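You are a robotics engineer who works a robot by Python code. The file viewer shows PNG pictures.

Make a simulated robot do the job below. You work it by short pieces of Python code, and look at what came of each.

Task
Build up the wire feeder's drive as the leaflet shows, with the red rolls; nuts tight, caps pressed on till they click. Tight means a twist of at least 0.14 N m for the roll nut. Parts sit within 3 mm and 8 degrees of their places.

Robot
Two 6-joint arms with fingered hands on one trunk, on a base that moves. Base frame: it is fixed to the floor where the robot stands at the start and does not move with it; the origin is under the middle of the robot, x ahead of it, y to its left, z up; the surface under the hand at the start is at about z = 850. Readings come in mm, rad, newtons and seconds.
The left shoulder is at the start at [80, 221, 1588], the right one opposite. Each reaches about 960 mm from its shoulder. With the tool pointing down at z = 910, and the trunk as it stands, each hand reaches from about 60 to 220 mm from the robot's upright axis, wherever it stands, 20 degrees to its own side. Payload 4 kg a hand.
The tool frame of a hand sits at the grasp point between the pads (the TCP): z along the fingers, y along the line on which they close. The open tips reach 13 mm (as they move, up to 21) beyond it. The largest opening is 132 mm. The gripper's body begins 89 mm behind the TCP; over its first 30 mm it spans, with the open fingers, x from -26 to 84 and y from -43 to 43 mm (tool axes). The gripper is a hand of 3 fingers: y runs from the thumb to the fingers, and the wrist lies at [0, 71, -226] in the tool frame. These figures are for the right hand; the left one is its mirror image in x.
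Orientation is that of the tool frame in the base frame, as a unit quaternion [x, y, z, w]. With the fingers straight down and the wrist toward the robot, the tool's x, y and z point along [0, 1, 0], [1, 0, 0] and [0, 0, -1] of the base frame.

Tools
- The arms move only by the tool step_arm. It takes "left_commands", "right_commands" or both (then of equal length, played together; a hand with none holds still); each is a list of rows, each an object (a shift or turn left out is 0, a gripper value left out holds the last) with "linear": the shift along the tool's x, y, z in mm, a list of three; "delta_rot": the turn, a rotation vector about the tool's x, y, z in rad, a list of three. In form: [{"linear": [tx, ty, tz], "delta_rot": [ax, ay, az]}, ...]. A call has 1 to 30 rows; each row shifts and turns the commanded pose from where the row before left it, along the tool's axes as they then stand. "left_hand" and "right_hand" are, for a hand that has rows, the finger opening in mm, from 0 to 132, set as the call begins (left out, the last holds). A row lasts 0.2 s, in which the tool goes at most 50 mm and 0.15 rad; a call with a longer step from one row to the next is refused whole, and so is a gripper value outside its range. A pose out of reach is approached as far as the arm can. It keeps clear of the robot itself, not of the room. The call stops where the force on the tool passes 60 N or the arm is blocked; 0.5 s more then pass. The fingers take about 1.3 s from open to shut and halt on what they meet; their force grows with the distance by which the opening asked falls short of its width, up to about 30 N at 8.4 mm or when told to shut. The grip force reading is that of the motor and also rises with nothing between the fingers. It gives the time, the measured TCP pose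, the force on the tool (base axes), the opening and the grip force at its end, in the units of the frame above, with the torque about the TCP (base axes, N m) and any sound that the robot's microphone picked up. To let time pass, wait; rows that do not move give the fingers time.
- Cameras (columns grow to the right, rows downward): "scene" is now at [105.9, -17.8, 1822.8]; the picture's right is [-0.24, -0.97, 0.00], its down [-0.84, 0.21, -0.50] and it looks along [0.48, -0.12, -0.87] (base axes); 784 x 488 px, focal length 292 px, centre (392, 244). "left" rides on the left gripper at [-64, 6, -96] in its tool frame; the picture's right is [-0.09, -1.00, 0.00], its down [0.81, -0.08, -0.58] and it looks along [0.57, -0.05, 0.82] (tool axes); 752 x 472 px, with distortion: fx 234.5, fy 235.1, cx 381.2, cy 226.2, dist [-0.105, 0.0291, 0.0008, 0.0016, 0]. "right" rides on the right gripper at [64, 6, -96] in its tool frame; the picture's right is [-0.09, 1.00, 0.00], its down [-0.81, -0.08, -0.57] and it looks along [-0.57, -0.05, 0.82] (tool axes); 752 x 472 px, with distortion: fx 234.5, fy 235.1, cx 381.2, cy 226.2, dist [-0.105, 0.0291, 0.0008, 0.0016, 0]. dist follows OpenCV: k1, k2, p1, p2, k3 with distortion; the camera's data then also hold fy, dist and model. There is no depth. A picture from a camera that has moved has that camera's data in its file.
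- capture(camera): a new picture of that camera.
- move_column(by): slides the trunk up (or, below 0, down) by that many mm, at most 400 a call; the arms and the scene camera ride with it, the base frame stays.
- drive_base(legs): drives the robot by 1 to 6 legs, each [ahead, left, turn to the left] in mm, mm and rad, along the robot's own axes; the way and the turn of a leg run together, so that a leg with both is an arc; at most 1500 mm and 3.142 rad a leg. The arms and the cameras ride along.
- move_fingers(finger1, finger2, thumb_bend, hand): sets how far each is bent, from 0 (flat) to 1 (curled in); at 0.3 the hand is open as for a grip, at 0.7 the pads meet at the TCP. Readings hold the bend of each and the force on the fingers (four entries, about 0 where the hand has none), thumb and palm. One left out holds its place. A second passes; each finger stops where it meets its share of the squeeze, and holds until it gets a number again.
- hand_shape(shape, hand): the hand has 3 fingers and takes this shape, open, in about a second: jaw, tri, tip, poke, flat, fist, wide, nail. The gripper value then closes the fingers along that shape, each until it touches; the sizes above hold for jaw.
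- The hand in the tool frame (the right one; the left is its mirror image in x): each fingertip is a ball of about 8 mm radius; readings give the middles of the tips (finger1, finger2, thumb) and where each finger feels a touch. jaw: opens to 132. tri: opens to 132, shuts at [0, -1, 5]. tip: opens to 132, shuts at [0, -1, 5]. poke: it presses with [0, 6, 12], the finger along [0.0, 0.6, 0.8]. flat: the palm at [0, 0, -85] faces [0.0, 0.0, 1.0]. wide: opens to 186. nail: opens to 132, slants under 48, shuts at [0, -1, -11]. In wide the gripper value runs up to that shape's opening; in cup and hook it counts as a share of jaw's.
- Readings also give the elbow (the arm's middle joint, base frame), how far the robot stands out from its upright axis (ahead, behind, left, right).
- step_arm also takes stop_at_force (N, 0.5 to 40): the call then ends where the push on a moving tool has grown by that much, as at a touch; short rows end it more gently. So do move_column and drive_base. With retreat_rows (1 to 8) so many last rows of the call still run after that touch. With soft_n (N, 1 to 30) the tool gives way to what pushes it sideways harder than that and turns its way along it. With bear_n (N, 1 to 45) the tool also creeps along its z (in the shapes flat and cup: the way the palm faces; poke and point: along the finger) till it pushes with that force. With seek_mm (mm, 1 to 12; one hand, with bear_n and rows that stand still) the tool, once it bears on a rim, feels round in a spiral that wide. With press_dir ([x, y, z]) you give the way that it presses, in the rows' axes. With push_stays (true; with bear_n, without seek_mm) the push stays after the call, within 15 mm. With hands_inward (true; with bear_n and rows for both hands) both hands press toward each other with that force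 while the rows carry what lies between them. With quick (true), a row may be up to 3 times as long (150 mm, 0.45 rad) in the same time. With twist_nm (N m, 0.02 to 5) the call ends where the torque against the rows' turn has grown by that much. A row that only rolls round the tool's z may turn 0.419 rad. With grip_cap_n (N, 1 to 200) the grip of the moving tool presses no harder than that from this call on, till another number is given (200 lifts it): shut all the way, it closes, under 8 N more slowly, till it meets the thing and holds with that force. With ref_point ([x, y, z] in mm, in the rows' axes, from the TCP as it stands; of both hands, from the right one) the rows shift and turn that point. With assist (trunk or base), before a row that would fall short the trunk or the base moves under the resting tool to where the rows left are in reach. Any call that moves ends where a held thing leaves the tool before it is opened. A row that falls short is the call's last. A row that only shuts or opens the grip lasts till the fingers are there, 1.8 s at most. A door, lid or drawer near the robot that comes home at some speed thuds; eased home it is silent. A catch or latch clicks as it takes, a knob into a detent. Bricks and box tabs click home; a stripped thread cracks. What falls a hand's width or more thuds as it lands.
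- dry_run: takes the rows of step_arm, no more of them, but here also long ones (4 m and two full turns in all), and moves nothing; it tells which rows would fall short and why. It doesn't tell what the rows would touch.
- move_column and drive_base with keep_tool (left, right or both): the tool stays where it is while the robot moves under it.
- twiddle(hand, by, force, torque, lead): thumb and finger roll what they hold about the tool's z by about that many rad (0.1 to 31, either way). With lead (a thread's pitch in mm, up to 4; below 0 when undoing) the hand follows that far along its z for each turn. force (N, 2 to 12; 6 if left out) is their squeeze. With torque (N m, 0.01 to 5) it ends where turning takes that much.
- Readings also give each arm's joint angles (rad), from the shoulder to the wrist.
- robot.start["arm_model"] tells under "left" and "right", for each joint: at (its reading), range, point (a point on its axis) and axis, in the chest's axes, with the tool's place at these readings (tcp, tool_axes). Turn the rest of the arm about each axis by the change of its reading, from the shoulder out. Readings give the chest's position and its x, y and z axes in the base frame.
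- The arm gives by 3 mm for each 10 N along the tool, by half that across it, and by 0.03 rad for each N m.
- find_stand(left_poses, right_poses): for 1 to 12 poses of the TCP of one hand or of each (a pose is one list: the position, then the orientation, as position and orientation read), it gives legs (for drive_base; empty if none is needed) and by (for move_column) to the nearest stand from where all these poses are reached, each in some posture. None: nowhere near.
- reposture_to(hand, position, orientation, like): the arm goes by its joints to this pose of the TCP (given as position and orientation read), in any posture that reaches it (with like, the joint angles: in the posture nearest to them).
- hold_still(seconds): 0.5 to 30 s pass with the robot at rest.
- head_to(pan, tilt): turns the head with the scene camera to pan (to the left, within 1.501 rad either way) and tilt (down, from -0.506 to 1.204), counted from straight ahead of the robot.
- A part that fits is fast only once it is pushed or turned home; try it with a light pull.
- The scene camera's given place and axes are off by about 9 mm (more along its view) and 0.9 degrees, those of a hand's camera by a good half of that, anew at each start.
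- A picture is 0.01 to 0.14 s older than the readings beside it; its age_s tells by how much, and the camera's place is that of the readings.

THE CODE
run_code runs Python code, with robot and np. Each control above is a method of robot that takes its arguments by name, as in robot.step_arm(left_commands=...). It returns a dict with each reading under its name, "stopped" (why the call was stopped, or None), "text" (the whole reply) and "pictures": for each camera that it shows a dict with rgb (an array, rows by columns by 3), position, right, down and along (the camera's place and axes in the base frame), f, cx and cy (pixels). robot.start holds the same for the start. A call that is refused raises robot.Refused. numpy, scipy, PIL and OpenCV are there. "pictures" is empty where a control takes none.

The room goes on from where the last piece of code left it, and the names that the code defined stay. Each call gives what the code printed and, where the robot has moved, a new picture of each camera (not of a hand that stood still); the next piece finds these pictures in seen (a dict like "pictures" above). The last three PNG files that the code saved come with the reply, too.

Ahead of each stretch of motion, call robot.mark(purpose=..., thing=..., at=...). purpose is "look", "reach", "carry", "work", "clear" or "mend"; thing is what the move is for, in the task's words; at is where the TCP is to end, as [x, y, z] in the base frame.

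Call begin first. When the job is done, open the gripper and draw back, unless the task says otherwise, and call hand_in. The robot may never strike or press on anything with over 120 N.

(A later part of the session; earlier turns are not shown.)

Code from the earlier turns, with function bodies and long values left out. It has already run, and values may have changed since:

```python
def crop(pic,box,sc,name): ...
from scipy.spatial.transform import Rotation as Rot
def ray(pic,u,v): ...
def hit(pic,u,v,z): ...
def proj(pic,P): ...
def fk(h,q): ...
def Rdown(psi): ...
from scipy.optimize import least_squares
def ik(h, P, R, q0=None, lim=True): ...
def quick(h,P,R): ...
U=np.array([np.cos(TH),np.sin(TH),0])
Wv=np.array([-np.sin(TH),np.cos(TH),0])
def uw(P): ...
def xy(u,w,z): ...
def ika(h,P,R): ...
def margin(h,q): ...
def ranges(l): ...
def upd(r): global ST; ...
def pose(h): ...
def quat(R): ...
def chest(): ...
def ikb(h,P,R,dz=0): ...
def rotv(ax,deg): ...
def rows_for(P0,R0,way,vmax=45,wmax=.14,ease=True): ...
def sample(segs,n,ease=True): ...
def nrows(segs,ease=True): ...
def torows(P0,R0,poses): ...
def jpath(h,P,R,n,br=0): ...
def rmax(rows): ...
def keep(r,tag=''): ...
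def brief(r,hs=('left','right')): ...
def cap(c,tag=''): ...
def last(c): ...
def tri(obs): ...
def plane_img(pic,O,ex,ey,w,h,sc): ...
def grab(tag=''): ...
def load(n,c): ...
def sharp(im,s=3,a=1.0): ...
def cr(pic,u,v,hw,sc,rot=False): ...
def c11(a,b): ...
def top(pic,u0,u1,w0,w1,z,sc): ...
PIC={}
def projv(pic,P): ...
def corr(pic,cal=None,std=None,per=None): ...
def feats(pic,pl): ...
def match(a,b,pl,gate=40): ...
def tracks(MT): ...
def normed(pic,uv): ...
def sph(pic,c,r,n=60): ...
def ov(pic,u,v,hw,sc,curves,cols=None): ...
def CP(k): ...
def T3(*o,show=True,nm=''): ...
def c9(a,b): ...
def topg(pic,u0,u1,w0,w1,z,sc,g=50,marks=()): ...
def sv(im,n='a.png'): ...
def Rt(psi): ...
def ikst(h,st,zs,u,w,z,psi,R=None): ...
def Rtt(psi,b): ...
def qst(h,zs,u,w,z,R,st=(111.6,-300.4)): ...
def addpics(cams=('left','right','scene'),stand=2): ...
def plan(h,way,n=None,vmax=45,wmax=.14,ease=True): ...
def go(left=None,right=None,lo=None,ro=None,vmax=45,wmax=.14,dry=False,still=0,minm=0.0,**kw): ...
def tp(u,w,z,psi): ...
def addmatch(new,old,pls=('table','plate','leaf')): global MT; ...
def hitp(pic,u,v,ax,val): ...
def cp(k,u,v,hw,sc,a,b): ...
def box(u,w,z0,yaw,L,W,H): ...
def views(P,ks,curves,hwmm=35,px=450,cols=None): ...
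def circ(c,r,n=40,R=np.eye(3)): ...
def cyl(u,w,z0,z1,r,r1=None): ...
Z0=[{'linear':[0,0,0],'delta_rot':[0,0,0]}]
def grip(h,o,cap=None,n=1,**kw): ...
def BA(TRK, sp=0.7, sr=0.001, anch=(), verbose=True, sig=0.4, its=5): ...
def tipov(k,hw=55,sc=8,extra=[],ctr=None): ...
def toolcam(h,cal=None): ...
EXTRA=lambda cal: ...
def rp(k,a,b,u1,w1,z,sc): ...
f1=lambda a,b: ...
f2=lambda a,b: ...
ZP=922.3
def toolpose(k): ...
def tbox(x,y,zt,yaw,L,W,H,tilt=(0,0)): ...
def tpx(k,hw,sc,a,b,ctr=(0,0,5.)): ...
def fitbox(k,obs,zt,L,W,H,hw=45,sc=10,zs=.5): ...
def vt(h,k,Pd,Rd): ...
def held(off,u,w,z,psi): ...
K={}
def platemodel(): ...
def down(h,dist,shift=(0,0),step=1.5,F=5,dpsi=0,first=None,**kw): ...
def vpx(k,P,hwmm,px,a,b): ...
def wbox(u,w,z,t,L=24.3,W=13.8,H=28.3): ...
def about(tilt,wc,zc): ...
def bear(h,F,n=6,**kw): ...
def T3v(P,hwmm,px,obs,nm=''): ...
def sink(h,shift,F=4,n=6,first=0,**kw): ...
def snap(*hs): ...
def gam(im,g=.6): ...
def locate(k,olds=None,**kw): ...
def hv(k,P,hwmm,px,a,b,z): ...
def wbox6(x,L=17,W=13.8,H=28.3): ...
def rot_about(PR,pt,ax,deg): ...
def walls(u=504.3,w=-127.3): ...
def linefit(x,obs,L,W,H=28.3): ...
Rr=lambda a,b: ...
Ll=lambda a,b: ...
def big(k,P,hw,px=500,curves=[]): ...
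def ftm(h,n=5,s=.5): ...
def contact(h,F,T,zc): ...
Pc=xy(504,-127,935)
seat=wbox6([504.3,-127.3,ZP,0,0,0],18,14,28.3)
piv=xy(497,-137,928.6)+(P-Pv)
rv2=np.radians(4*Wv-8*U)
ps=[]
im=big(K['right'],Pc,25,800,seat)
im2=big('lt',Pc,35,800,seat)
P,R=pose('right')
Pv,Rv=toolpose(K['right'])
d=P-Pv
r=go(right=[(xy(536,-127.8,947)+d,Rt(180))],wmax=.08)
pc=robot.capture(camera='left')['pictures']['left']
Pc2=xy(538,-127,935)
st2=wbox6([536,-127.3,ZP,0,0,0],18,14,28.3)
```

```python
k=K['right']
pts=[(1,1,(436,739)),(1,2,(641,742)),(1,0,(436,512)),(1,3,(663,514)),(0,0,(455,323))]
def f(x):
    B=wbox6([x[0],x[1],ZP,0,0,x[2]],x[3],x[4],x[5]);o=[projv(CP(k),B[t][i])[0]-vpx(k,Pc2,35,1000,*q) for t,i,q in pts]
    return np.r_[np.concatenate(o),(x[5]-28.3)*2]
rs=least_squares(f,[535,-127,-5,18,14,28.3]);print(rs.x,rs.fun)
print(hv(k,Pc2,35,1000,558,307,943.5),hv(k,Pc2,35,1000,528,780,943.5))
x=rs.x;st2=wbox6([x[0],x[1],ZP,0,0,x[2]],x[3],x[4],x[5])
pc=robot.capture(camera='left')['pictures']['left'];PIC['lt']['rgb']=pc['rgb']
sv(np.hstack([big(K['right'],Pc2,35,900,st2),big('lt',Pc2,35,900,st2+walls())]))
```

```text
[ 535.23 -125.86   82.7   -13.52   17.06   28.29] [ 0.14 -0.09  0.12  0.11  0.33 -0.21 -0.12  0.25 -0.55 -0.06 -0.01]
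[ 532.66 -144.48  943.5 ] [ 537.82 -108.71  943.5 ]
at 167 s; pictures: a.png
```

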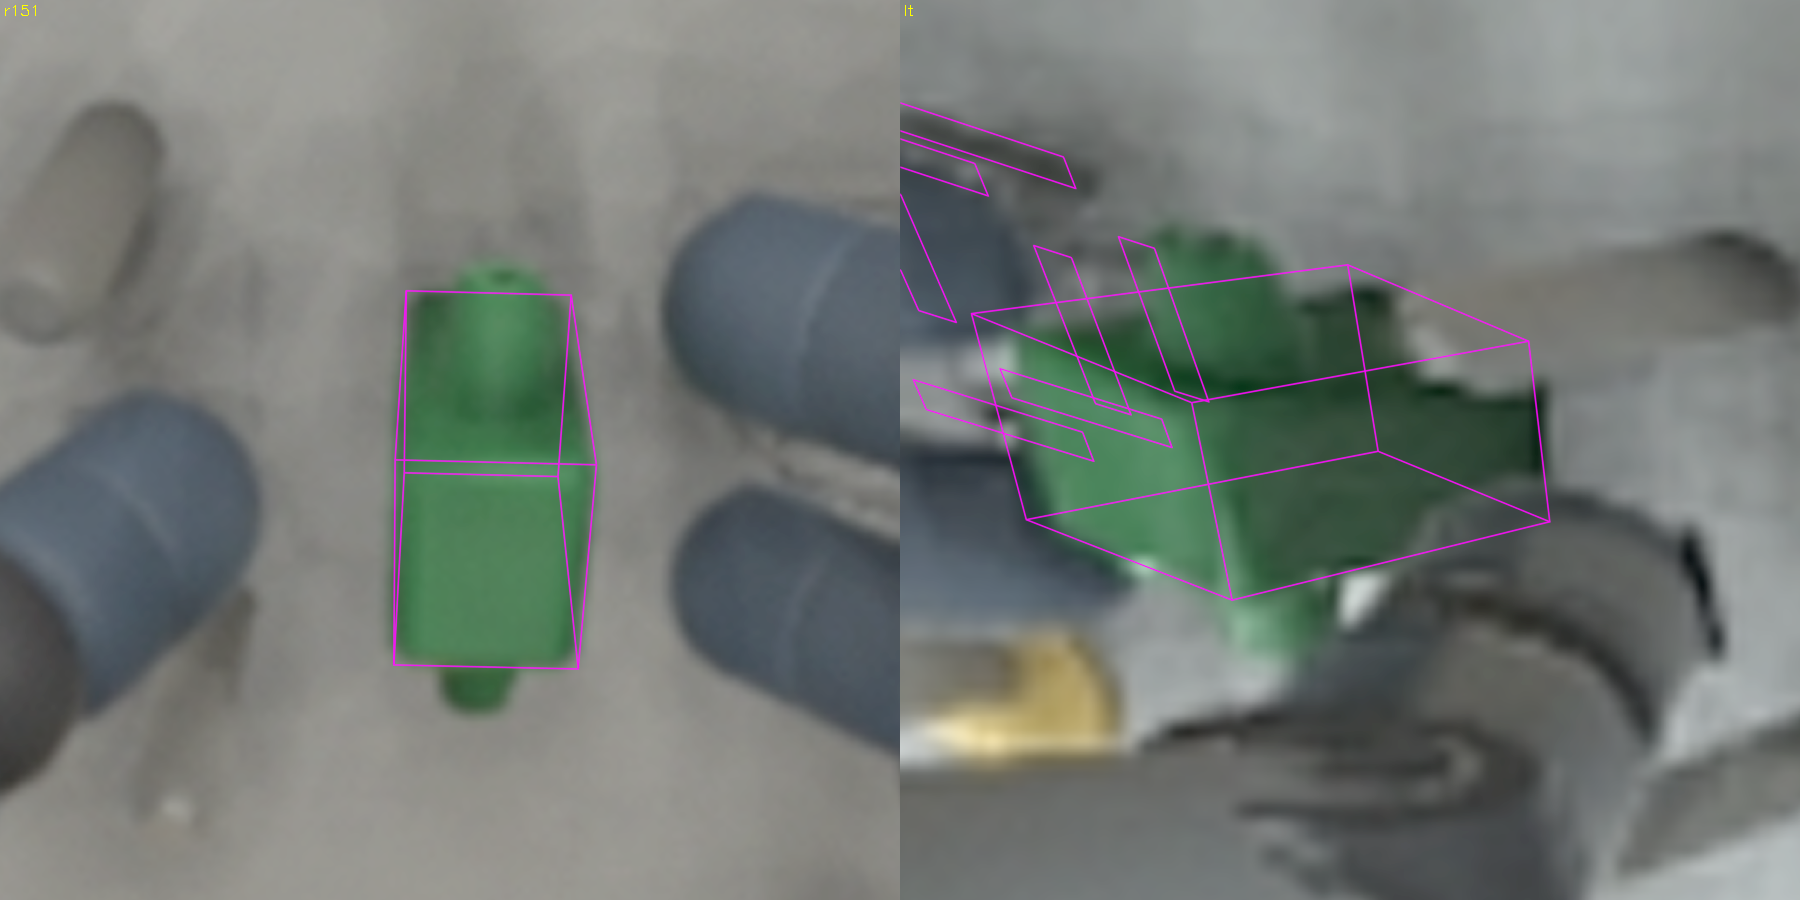

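```python
robot.mark(purpose='reach',thing='green wire guide',at=xy(534.3,-126.1,942).tolist())
tg=vt('right',K['right'],*held((0,-1.0),535.2,-126.0,942.2,172.3))
r=go(right=[tg],ro=22,wmax=.06)
snap('right')
r=grip('right',0,25,n=3)
snap('right')
print(r['right_touch'])
sv(np.hstack([big(K['right'],Pc2,35,900,st2),tipov(K['right'],45,10)]))
```

```text
stopped: None | t 168.7 | chest [77.0, -158.1, 1497.5]
right [548.   -3.5 942.5] uw [ 533.61 -124.82  942.5 ] psi -174.6 tilt 0.1 F [0.9, -0.6, 0.6] T [0.0, -0.01, 0.01] open 21.6 grip 0.0
  > right joints allow a turn about the tool's z of: [1.222, -0.524]
r152 n 127 med 0.11 corr [0.71 0.27 0.37] sd [0.25 0.14 0.16] | tool [ 533.9  -124.9   942.55] psi 172.5 z-axis [ 0.05 -0.11]
stopped: None | t 170.3 | chest [77.0, -158.1, 1497.5]
right [548.1  -3.6 942.5] uw [ 533.68 -124.94  942.5 ] psi -174.6 tilt 0.1 F [0.7, 0.2, 0.3] T [0.0, 0.03, 0.0] open 10.7 grip 25.4
  > right joints allow a turn about the tool's z of: [1.222, -0.524]
  tips [[11.9, 12.9, 4.7], [-11.6, 13.5, 5.5], [-0.6, -11.3, 3.3]] ff [12.4, 12.9, 0.1, 0.0, 24.4, 0.0] [('right_touch', [[8.9, 8.1, 3.3], [-9.3, 9.0, 4.3], [0.2, -6.5, 3.6]])]
r153 n 121 med 0.14 corr [0.69 0.28 0.44] sd [0.28 0.18 0.22] | tool [ 533.93 -124.93  942.6 ] psi 172.5 z-axis [ 0.03 -0.13]
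[[8.9, 8.1, 3.3], [-9.3, 9.0, 4.3], [0.2, -6.5, 3.6]]
at 170 s; pictures: scene, right, a.png
```

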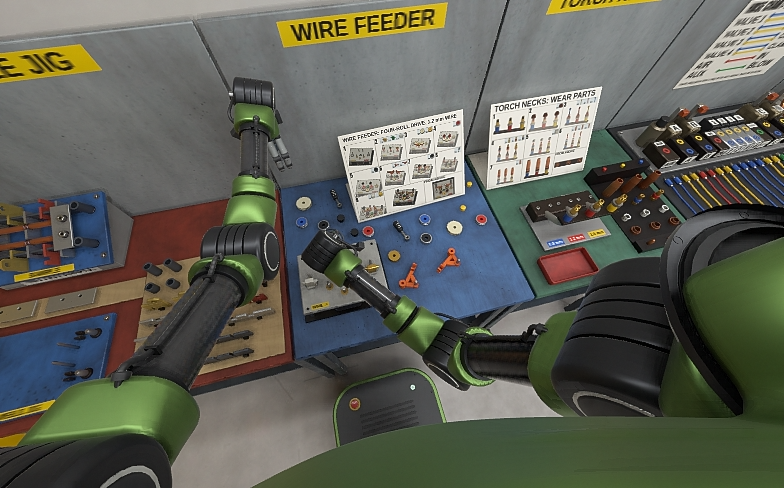

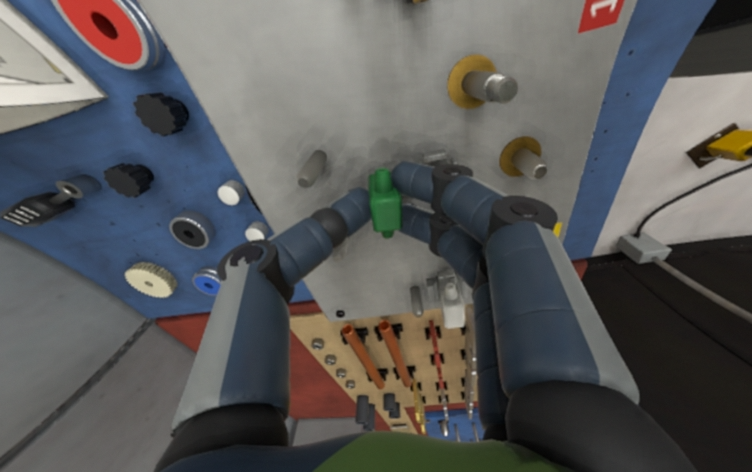

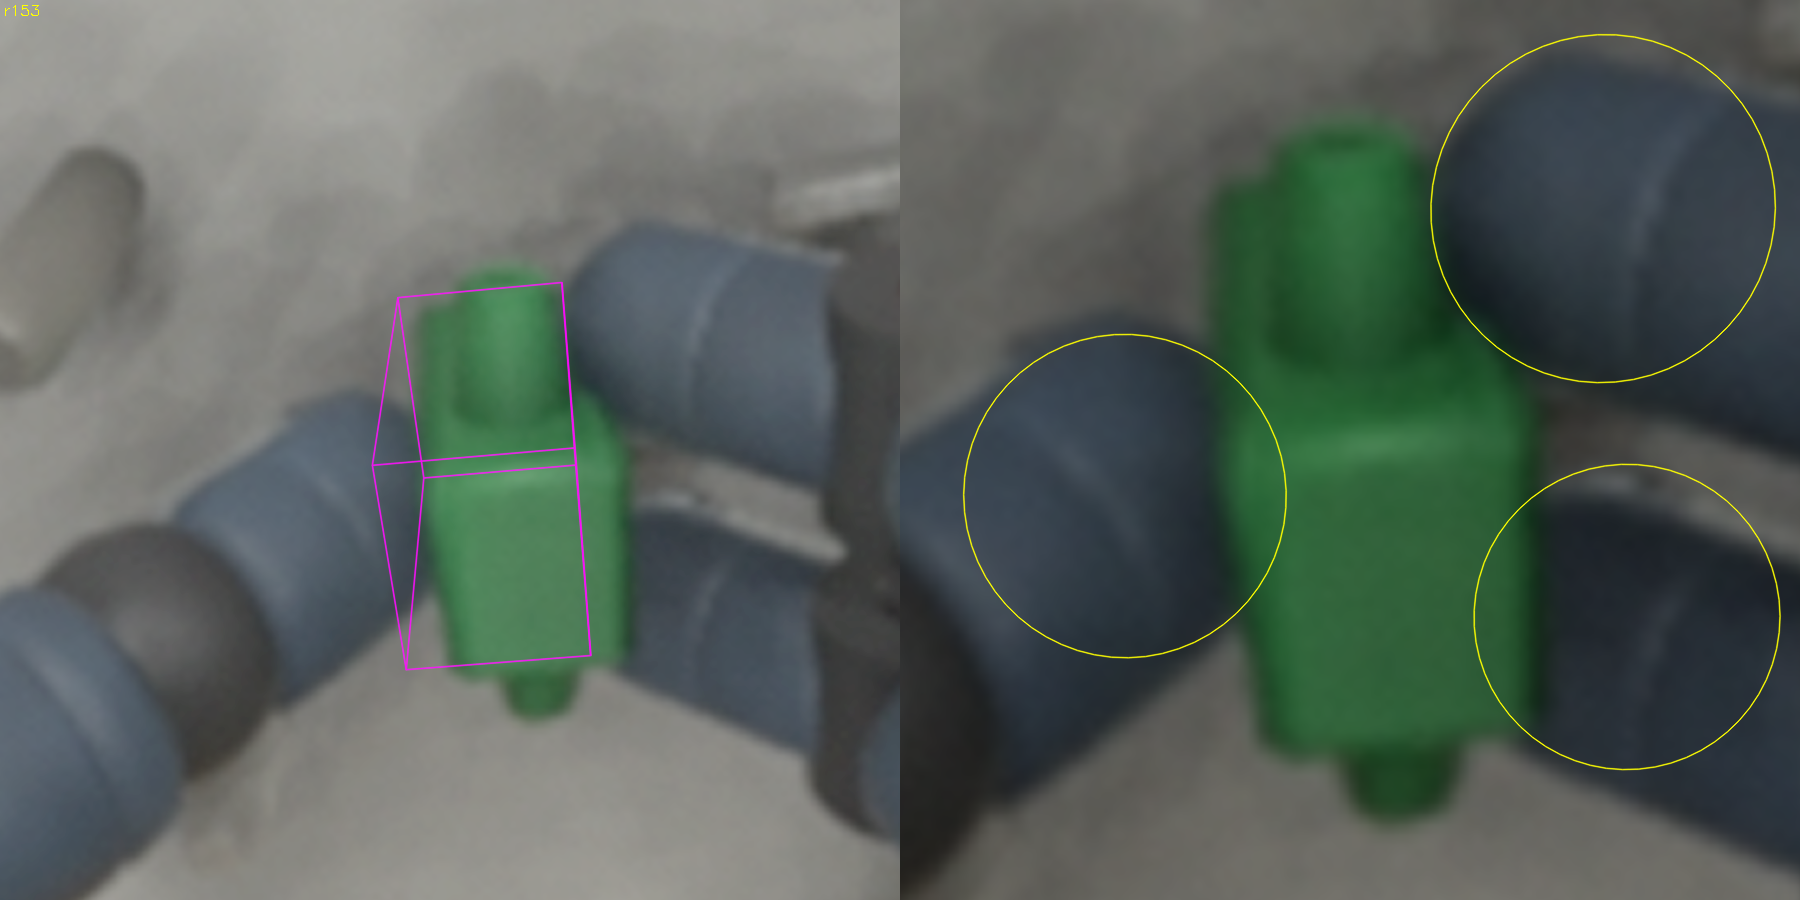

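```python
k=K['right'];Pv,Rv=toolpose(k)
pts=[(1,1,(449,682)),(1,2,(634,664)),(1,0,(421,479)),(1,3,(630,461)),(0,0,(418,308))]
def f(x):
    B=wbox6(x,17.06,13.52,28.3);o=[projv(CP(k),B[t][i])[0]-vpx(k,Pc2,35,900,*q) for t,i,q in pts]
    return np.r_[np.concatenate(o),(x[2]-ZP-.3)*1.5]
rs=least_squares(f,[535,-127,ZP,0,0,-7]);print(rs.x,rs.fun)
print(hv(k,Pc2,35,900,503,279,943.8),hv(k,Pc2,35,900,540,708,943.8))
xq=rs.x;st3=wbox6(xq,17.06,13.52,28.3)
pc=robot.capture(camera='left')['pictures']['left'];PIC['lt']['rgb']=pc['rgb']
sv(np.hstack([big(K['right'],Pc2,35,900,st3),big('lt',Pc2,35,900,st3)]))
```

```text
[ 532.   -126.71  924.19  -94.32  -81.51  -63.55] [ 0.   -8.23 -1.42 -7.21  3.65  5.5  -2.7   6.59  0.47  2.34  2.39]
[ 530.03 -143.32  943.8 ] [ 535.18 -107.33  943.8 ]
at 170 s; pictures: a.png
```

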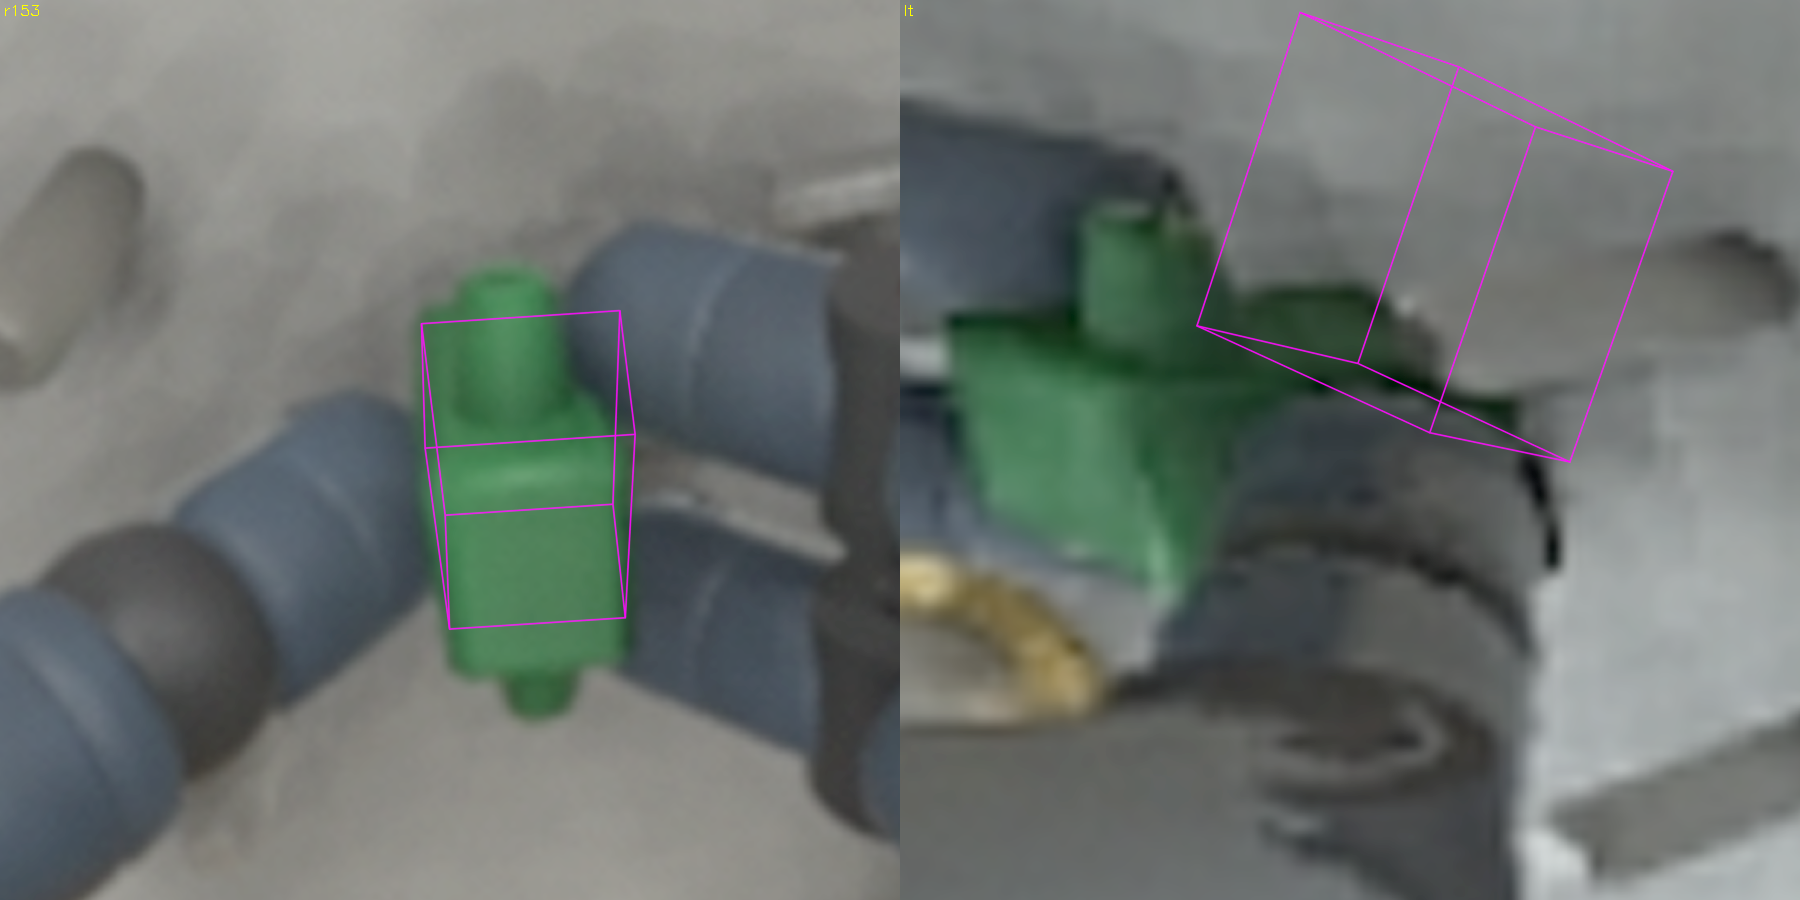

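```python
pts=[(1,1,(449,682)),(1,0,(634,664)),(1,2,(421,479)),(1,3,(630,461)),(0,2,(418,308))]
rs=least_squares(f,[535,-127,ZP,0,0,-7]);print(rs.x,rs.fun)
xq=rs.x;st3=wbox6(xq,17.06,13.52,28.3)
sv(np.hstack([big(K['right'],Pc2,35,900,st3),big('lt',Pc2,35,900,st3)]))
```

```text
[ 533.85 -124.83  922.67   -0.77   -3.56   -8.5 ] [ 0.03  0.06 -0.12  0.06  0.56  0.08 -0.52 -0.16  0.05 -0.07  0.11]
at 170 s; pictures: a.png
```

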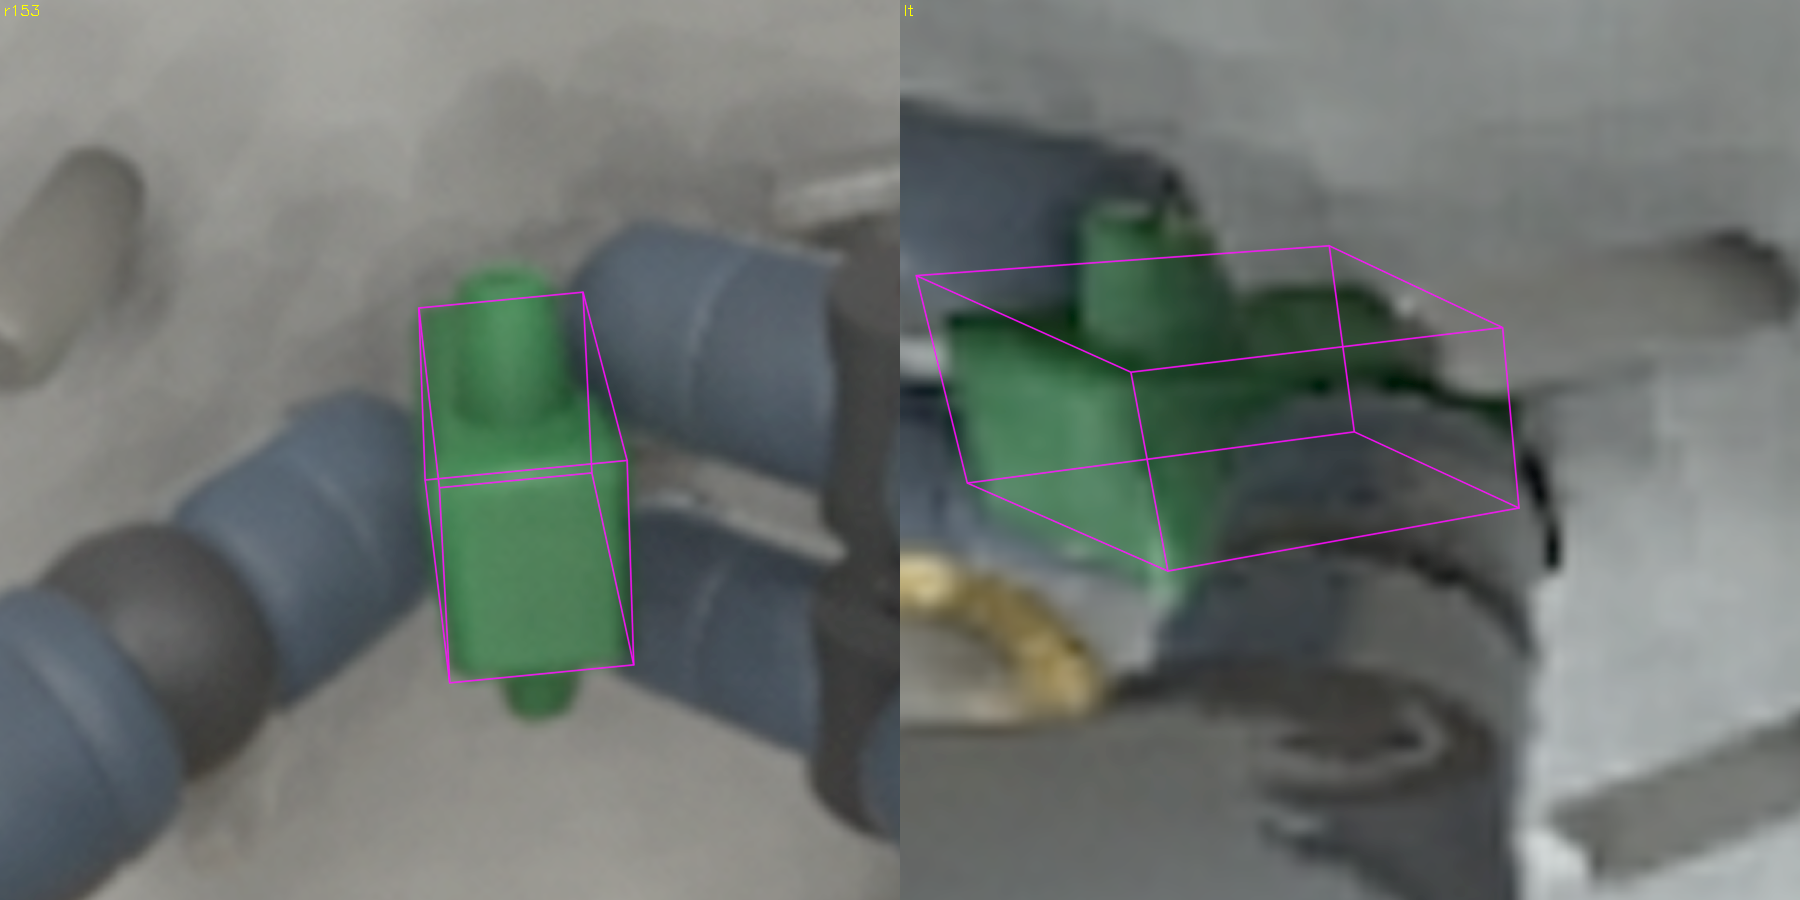

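```python
def R6(x): return Rot.from_rotvec(np.radians(x[3]*U+x[4]*Wv+np.array([0,0,x[5]]))).as_matrix()
def toolfor(xq,k,xt):
    """true tool pose that takes the part from pose xq (seen in picture k) to pose xt"""
    Pv,Rv=toolpose(k);Q=R6(xt)@R6(xq).T;return xy(*xt[:3])+Q@(Pv-xy(*xq[:3])),Q@Rv
kq=K['right']
T1=vt('right',kq,*toolfor(xq,kq,[530,-125.5,934,-.3,-2,-5]))
T2=vt('right',kq,*toolfor(xq,kq,[506,-127.3,935,0,0,0]))
T3_=vt('right',kq,*toolfor(xq,kq,[504.3,-127.3,931.5,0,0,0]))
robot.mark(purpose='carry',thing='green wire guide',at=T3_[0].tolist())
r=go(right=[T1,T2,T3_],vmax=12,wmax=.06)
snap('right');k=K['right']
def partnow(xq,kq,k):
    Pv,Rv=toolpose(kq);P2,R2=toolpose(k);Q=R2@Rv.T;c=P2+Q@(xy(*xq[:3])-Pv);rv=np.degrees(Rot.from_matrix(Q@R6(xq)).as_rotvec());return np.r_[uw(c),rv@U,rv@Wv,rv[2]]
xn=partnow(xq,kq,k);print(xn)
sv(np.hstack([big(k,Pc,25,1000),big(k,Pc,25,1000,wbox6(xn,17.06,13.52,28.3)+walls())]))
```

```text
stopped: None | t 171.9 | chest [77.1, -158.1, 1497.5]
right [521.2 -14.7 951.8] uw [ 504.99 -129.81  951.8 ] psi -166.5 tilt 3.7 F [-0.1, 0.5, 0.4] T [0.01, 0.0, 0.01] open 10.7 grip 24.9
  > right joints allow a turn about the tool's z of: [1.222, -0.349]
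r154 n 154 med 0.12 corr [ 0.76 -1.05 -0.32] sd [0.18 0.13 0.15] | tool [ 505.13 -128.25  951.47] psi 180.8 z-axis [-3.74  0.47]
[ 503.72 -127.95  931.59    0.07    0.18   -0.24]
at 172 s; pictures: scene, right, a.png
```

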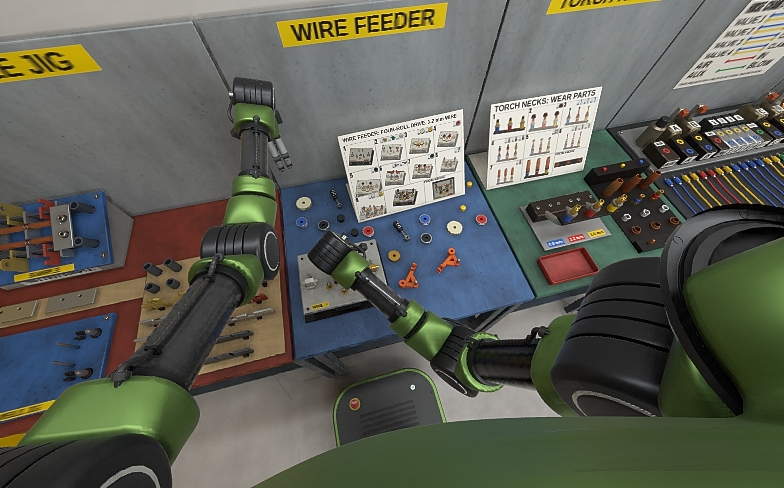

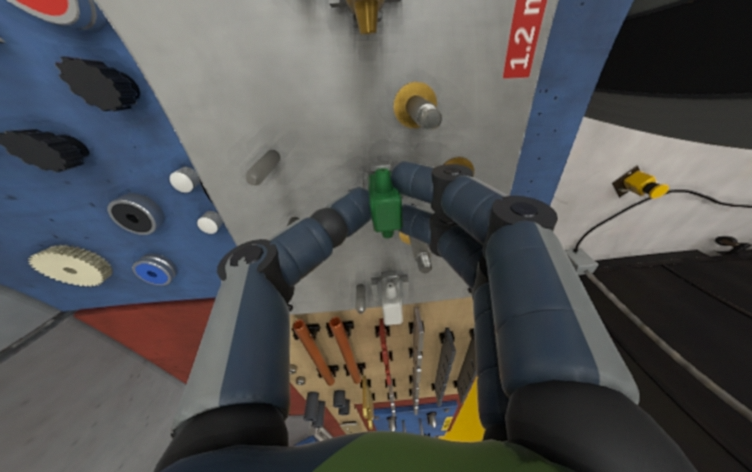

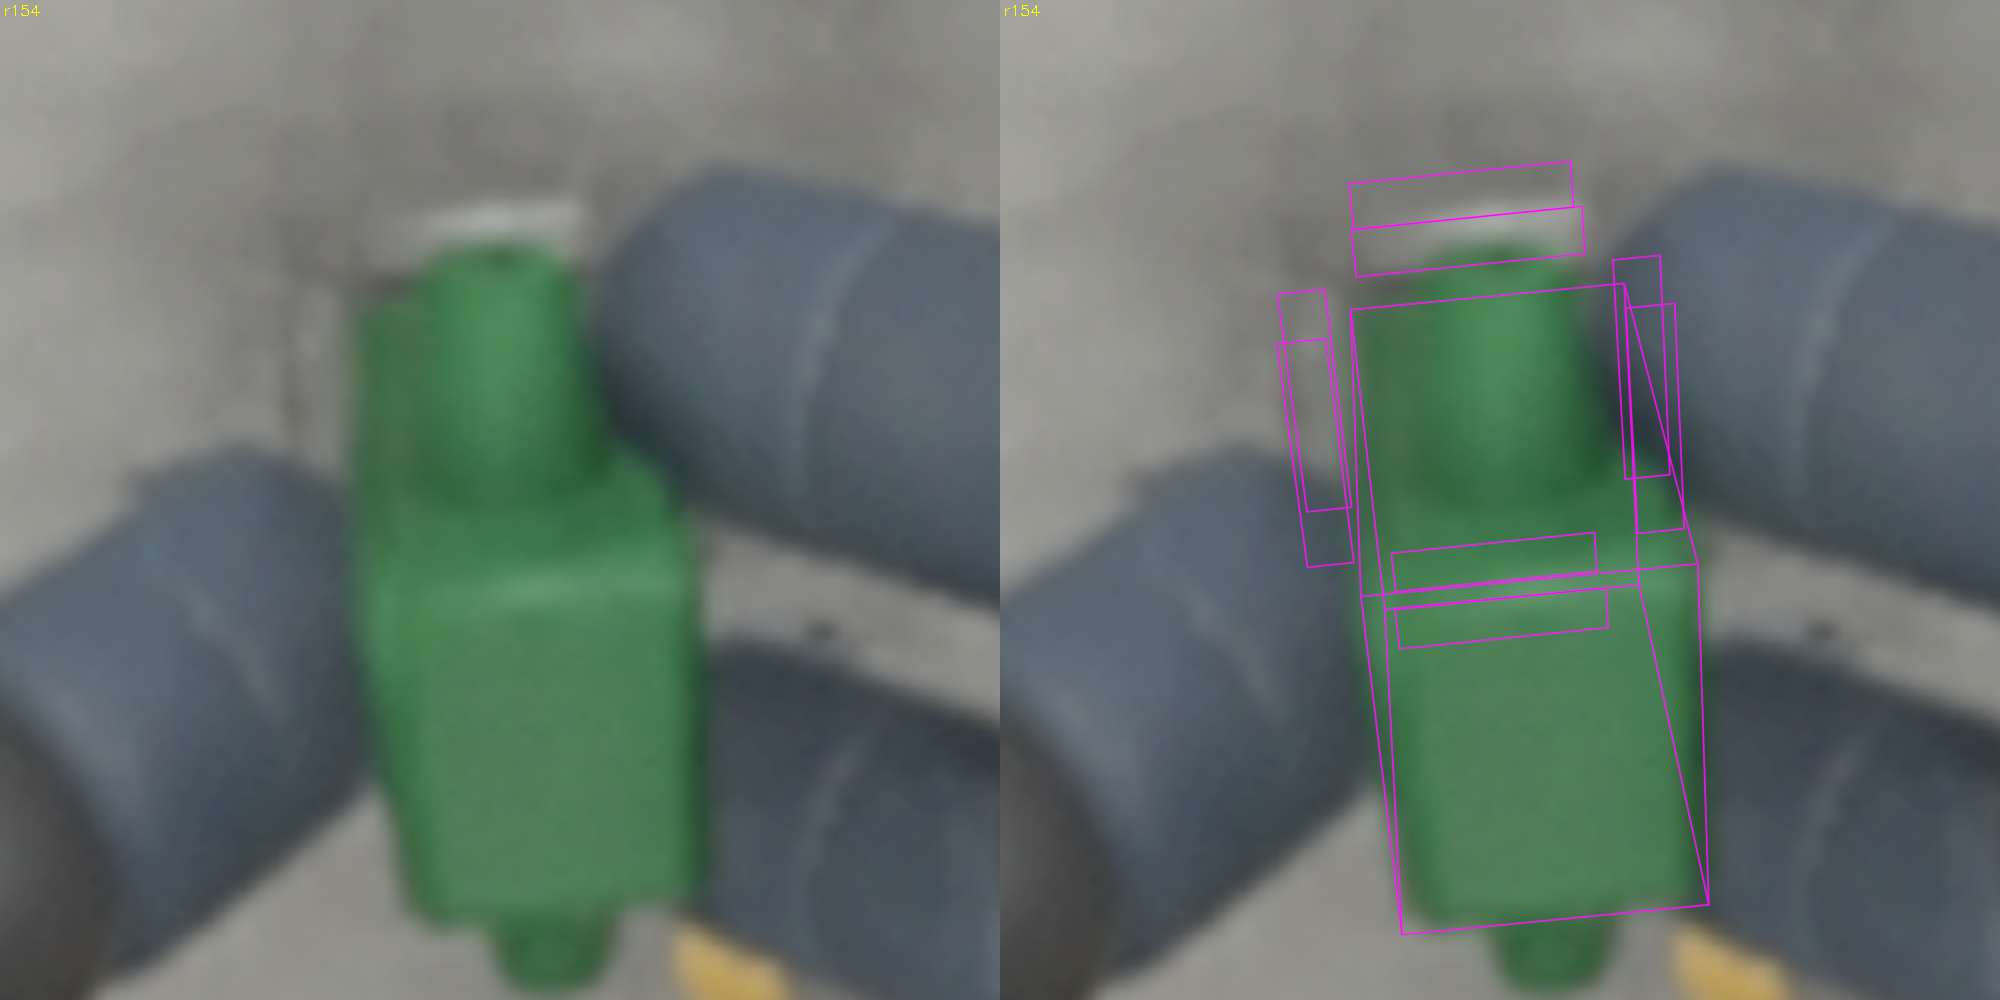

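```python
P,R=pose('right')
robot.mark(purpose='carry',thing='green wire guide',at=xy(505.7,-127.6,942).tolist())
r=sink('right',(1.0,1.1),F=5,n=7,first=1.0,press_dir=(R.T@[0,0,-1]).tolist())
snap('right');k=K['right']
xn=partnow(xq,kq,k);print(xn)
sv(np.hstack([big(k,Pc,25,1000),big(k,Pc,25,1000,wbox6(xn,17.06,13.52,28.3)+walls())]))
```

```text
stopped: None | t 173.9 | chest [75.3, -156.4, 1496.8]
right [522.2 -12.6 946.7] uw [ 506.43 -127.98  946.7 ] psi -166.3 tilt 3.7 F [-0.4, -0.9, 6.1] T [0.01, -0.01, 0.02] open 10.8 grip 25.0
  > right joints allow a turn about the tool's z of: [1.222, -0.349]
  sank 5.099999999999909 ff [13.1, 13.5, 0.1, 0.0, 24.8, 0.1]
r155 n 178 med 0.15 corr [-0.2  -0.    0.01] sd [0.16 0.11 0.13] | tool [ 506.52 -126.66  947.5 ] psi 180.8 z-axis [-3.58  0.56]
[ 505.16 -126.33  927.61    0.16    0.03   -0.27]
at 174 s; pictures: scene, right, a.png
```

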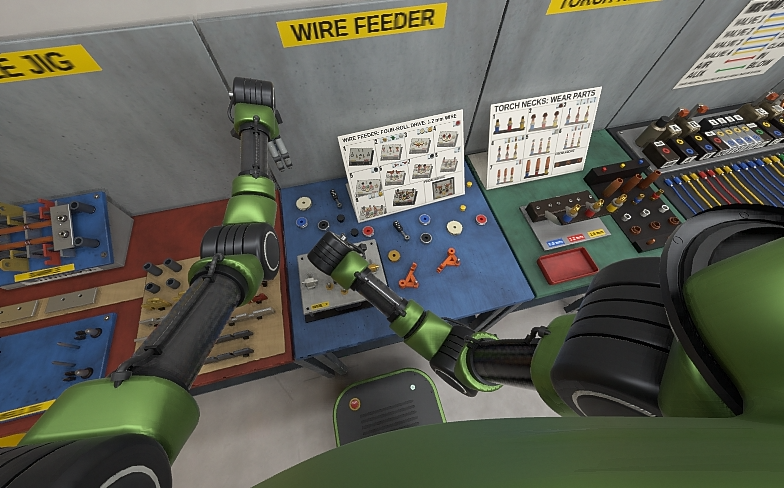

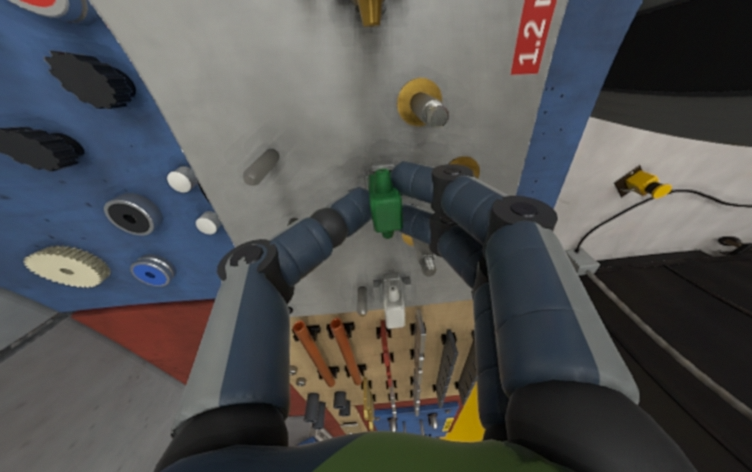

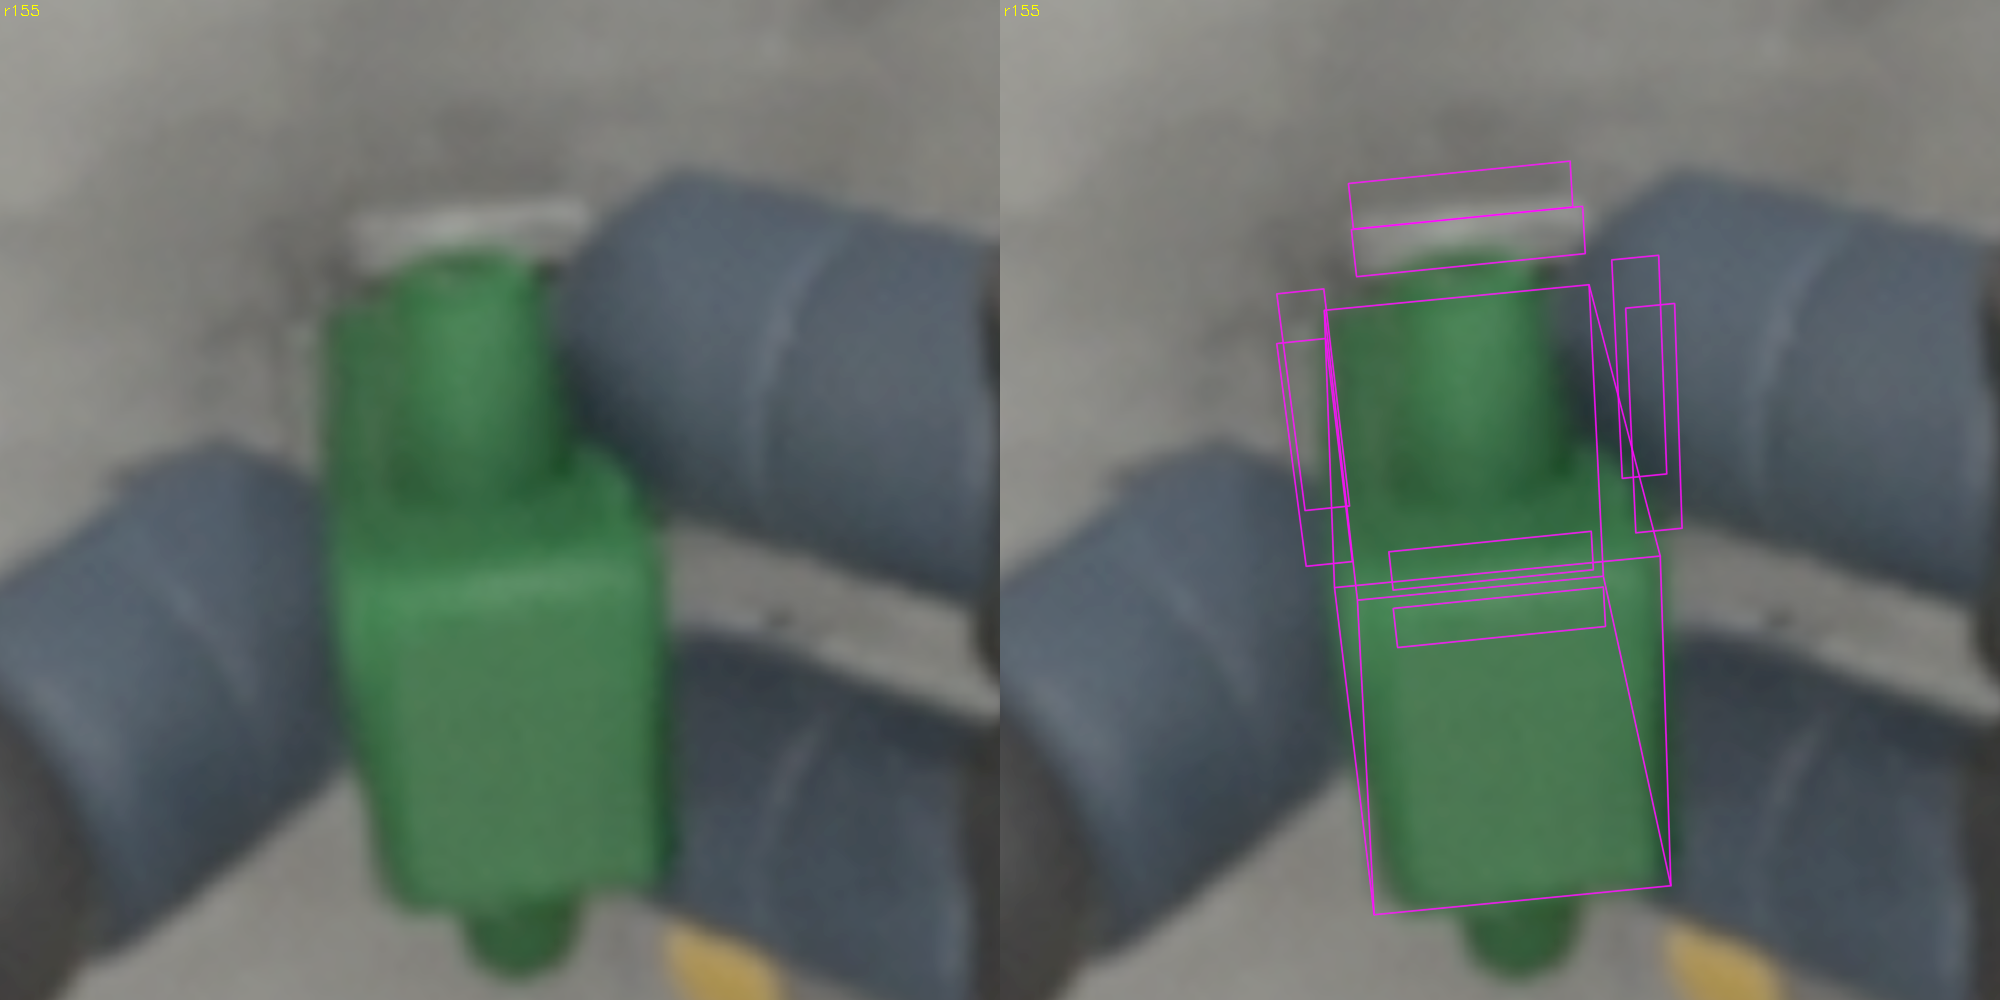

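```python
P,R=pose('right')
robot.mark(purpose='work',thing='green wire guide',at=xy(505.6,-127.7,942).tolist())
ps=[(P+xy(-1.5,-1.8,0)*i/6,R) for i in range(1,7)]
r=keep(robot.step_arm(right_commands=torows(P,R,ps)+Z0*5,bear_n=3.5,press_dir=(R.T@[0,0,-1]).tolist()));brief(r,('right',))
snap('right');k=K['right']
xn=partnow(xq,kq,k);print(xn)
sv(np.hstack([big(k,Pc,25,1000),big(k,Pc,25,1000,wbox6(xn,17.06,13.52,28.3)+walls())]))
```

```text
stopped: None | t 176.3 | chest [77.2, -156.4, 1496.7]
right [521.1 -12.6 947.8] uw [ 505.36 -127.74  947.8 ] psi -166.3 tilt 3.7 F [0.3, 1.9, 3.0] T [0.01, -0.04, -0.02] open 11.1 grip 25.0
  > right joints allow a turn about the tool's z of: [1.222, -0.349]
r156 n 176 med 0.13 corr [ 0.59 -0.39 -1.49] sd [0.16 0.11 0.14] | tool [ 505.1  -127.5   947.62] psi 180.8 z-axis [-3.55  0.58]
[ 503.76 -127.17  927.74    0.19   -0.01   -0.25]
at 176 s; pictures: scene, a.png
```

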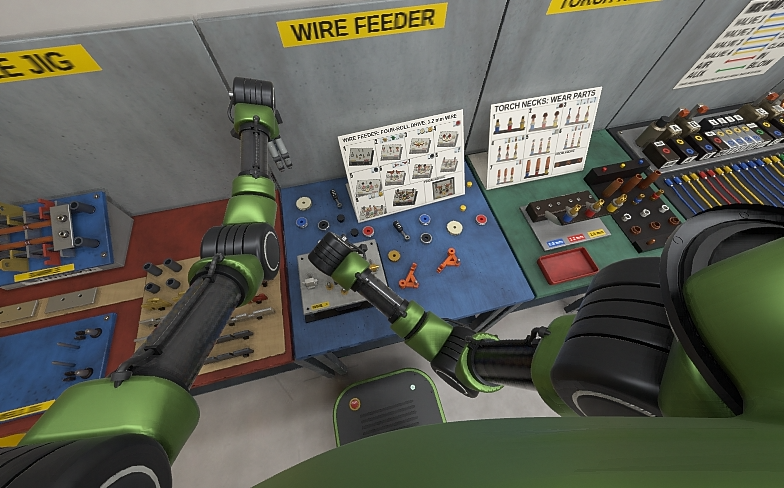

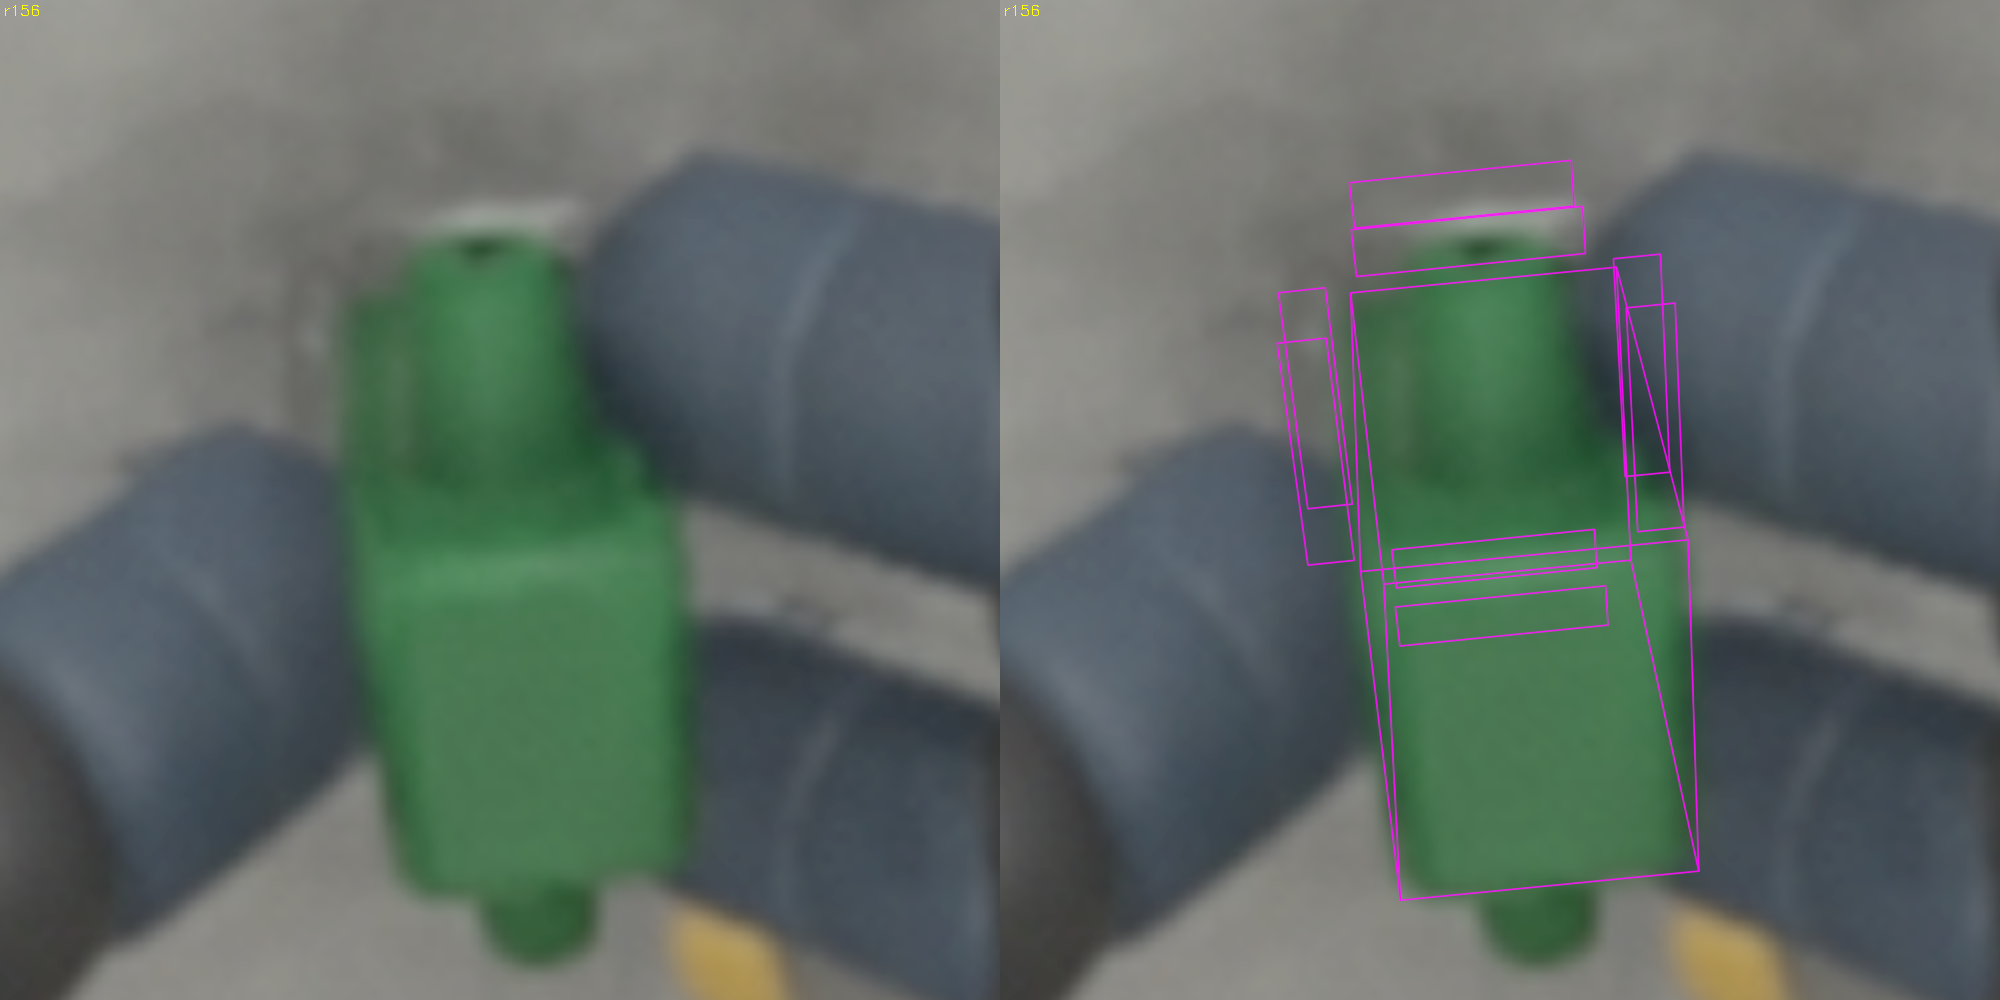

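```python
P,R=pose('right')
r=keep(robot.step_arm(right_commands=Z0*5,bear_n=8,seek_mm=2.5,press_dir=(R.T@[0,0,-1]).tolist()));brief(r,('right',))
snap('right');k=K['right']
xn=partnow(xq,kq,k);print(xn)
sv(np.hstack([big(k,Pc,25,1000),big(k,Pc,25,1000,wbox6(xn,17.06,13.52,28.3)+walls())]))
```

```text
stopped: stopped in row 5 (right hand): it sank and bears again, or is held from two sides; the commanded pose is now the measured one | t 179.5 | chest [77.5, -156.7, 1496.5]
right [520.1 -13.1 941. ] uw [ 504.27 -128.    941.  ] psi -166.6 tilt 4.1 F [-0.7, -0.7, 2.6] T [0.01, 0.02, 0.03] open 10.4 grip 24.9
  > right joints allow a turn about the tool's z of: [1.222, -0.349]
  > the right tool went since the first touch: [-0.6, 0.3, -6.0]
  > stopped in row 5 (right hand): it sank and bears again, or is held from two sides; the commanded pose is now the measured one
r157 n 169 med 0.16 corr [ 0.31 -0.32 -0.08] sd [0.17 0.13 0.16] | tool [ 504.89 -127.24  941.57] psi 180.7 z-axis [-4.3   0.16]
[ 503.28 -127.06  921.7    -0.24    0.75   -0.31]
at 180 s; pictures: scene, right, a.png
```

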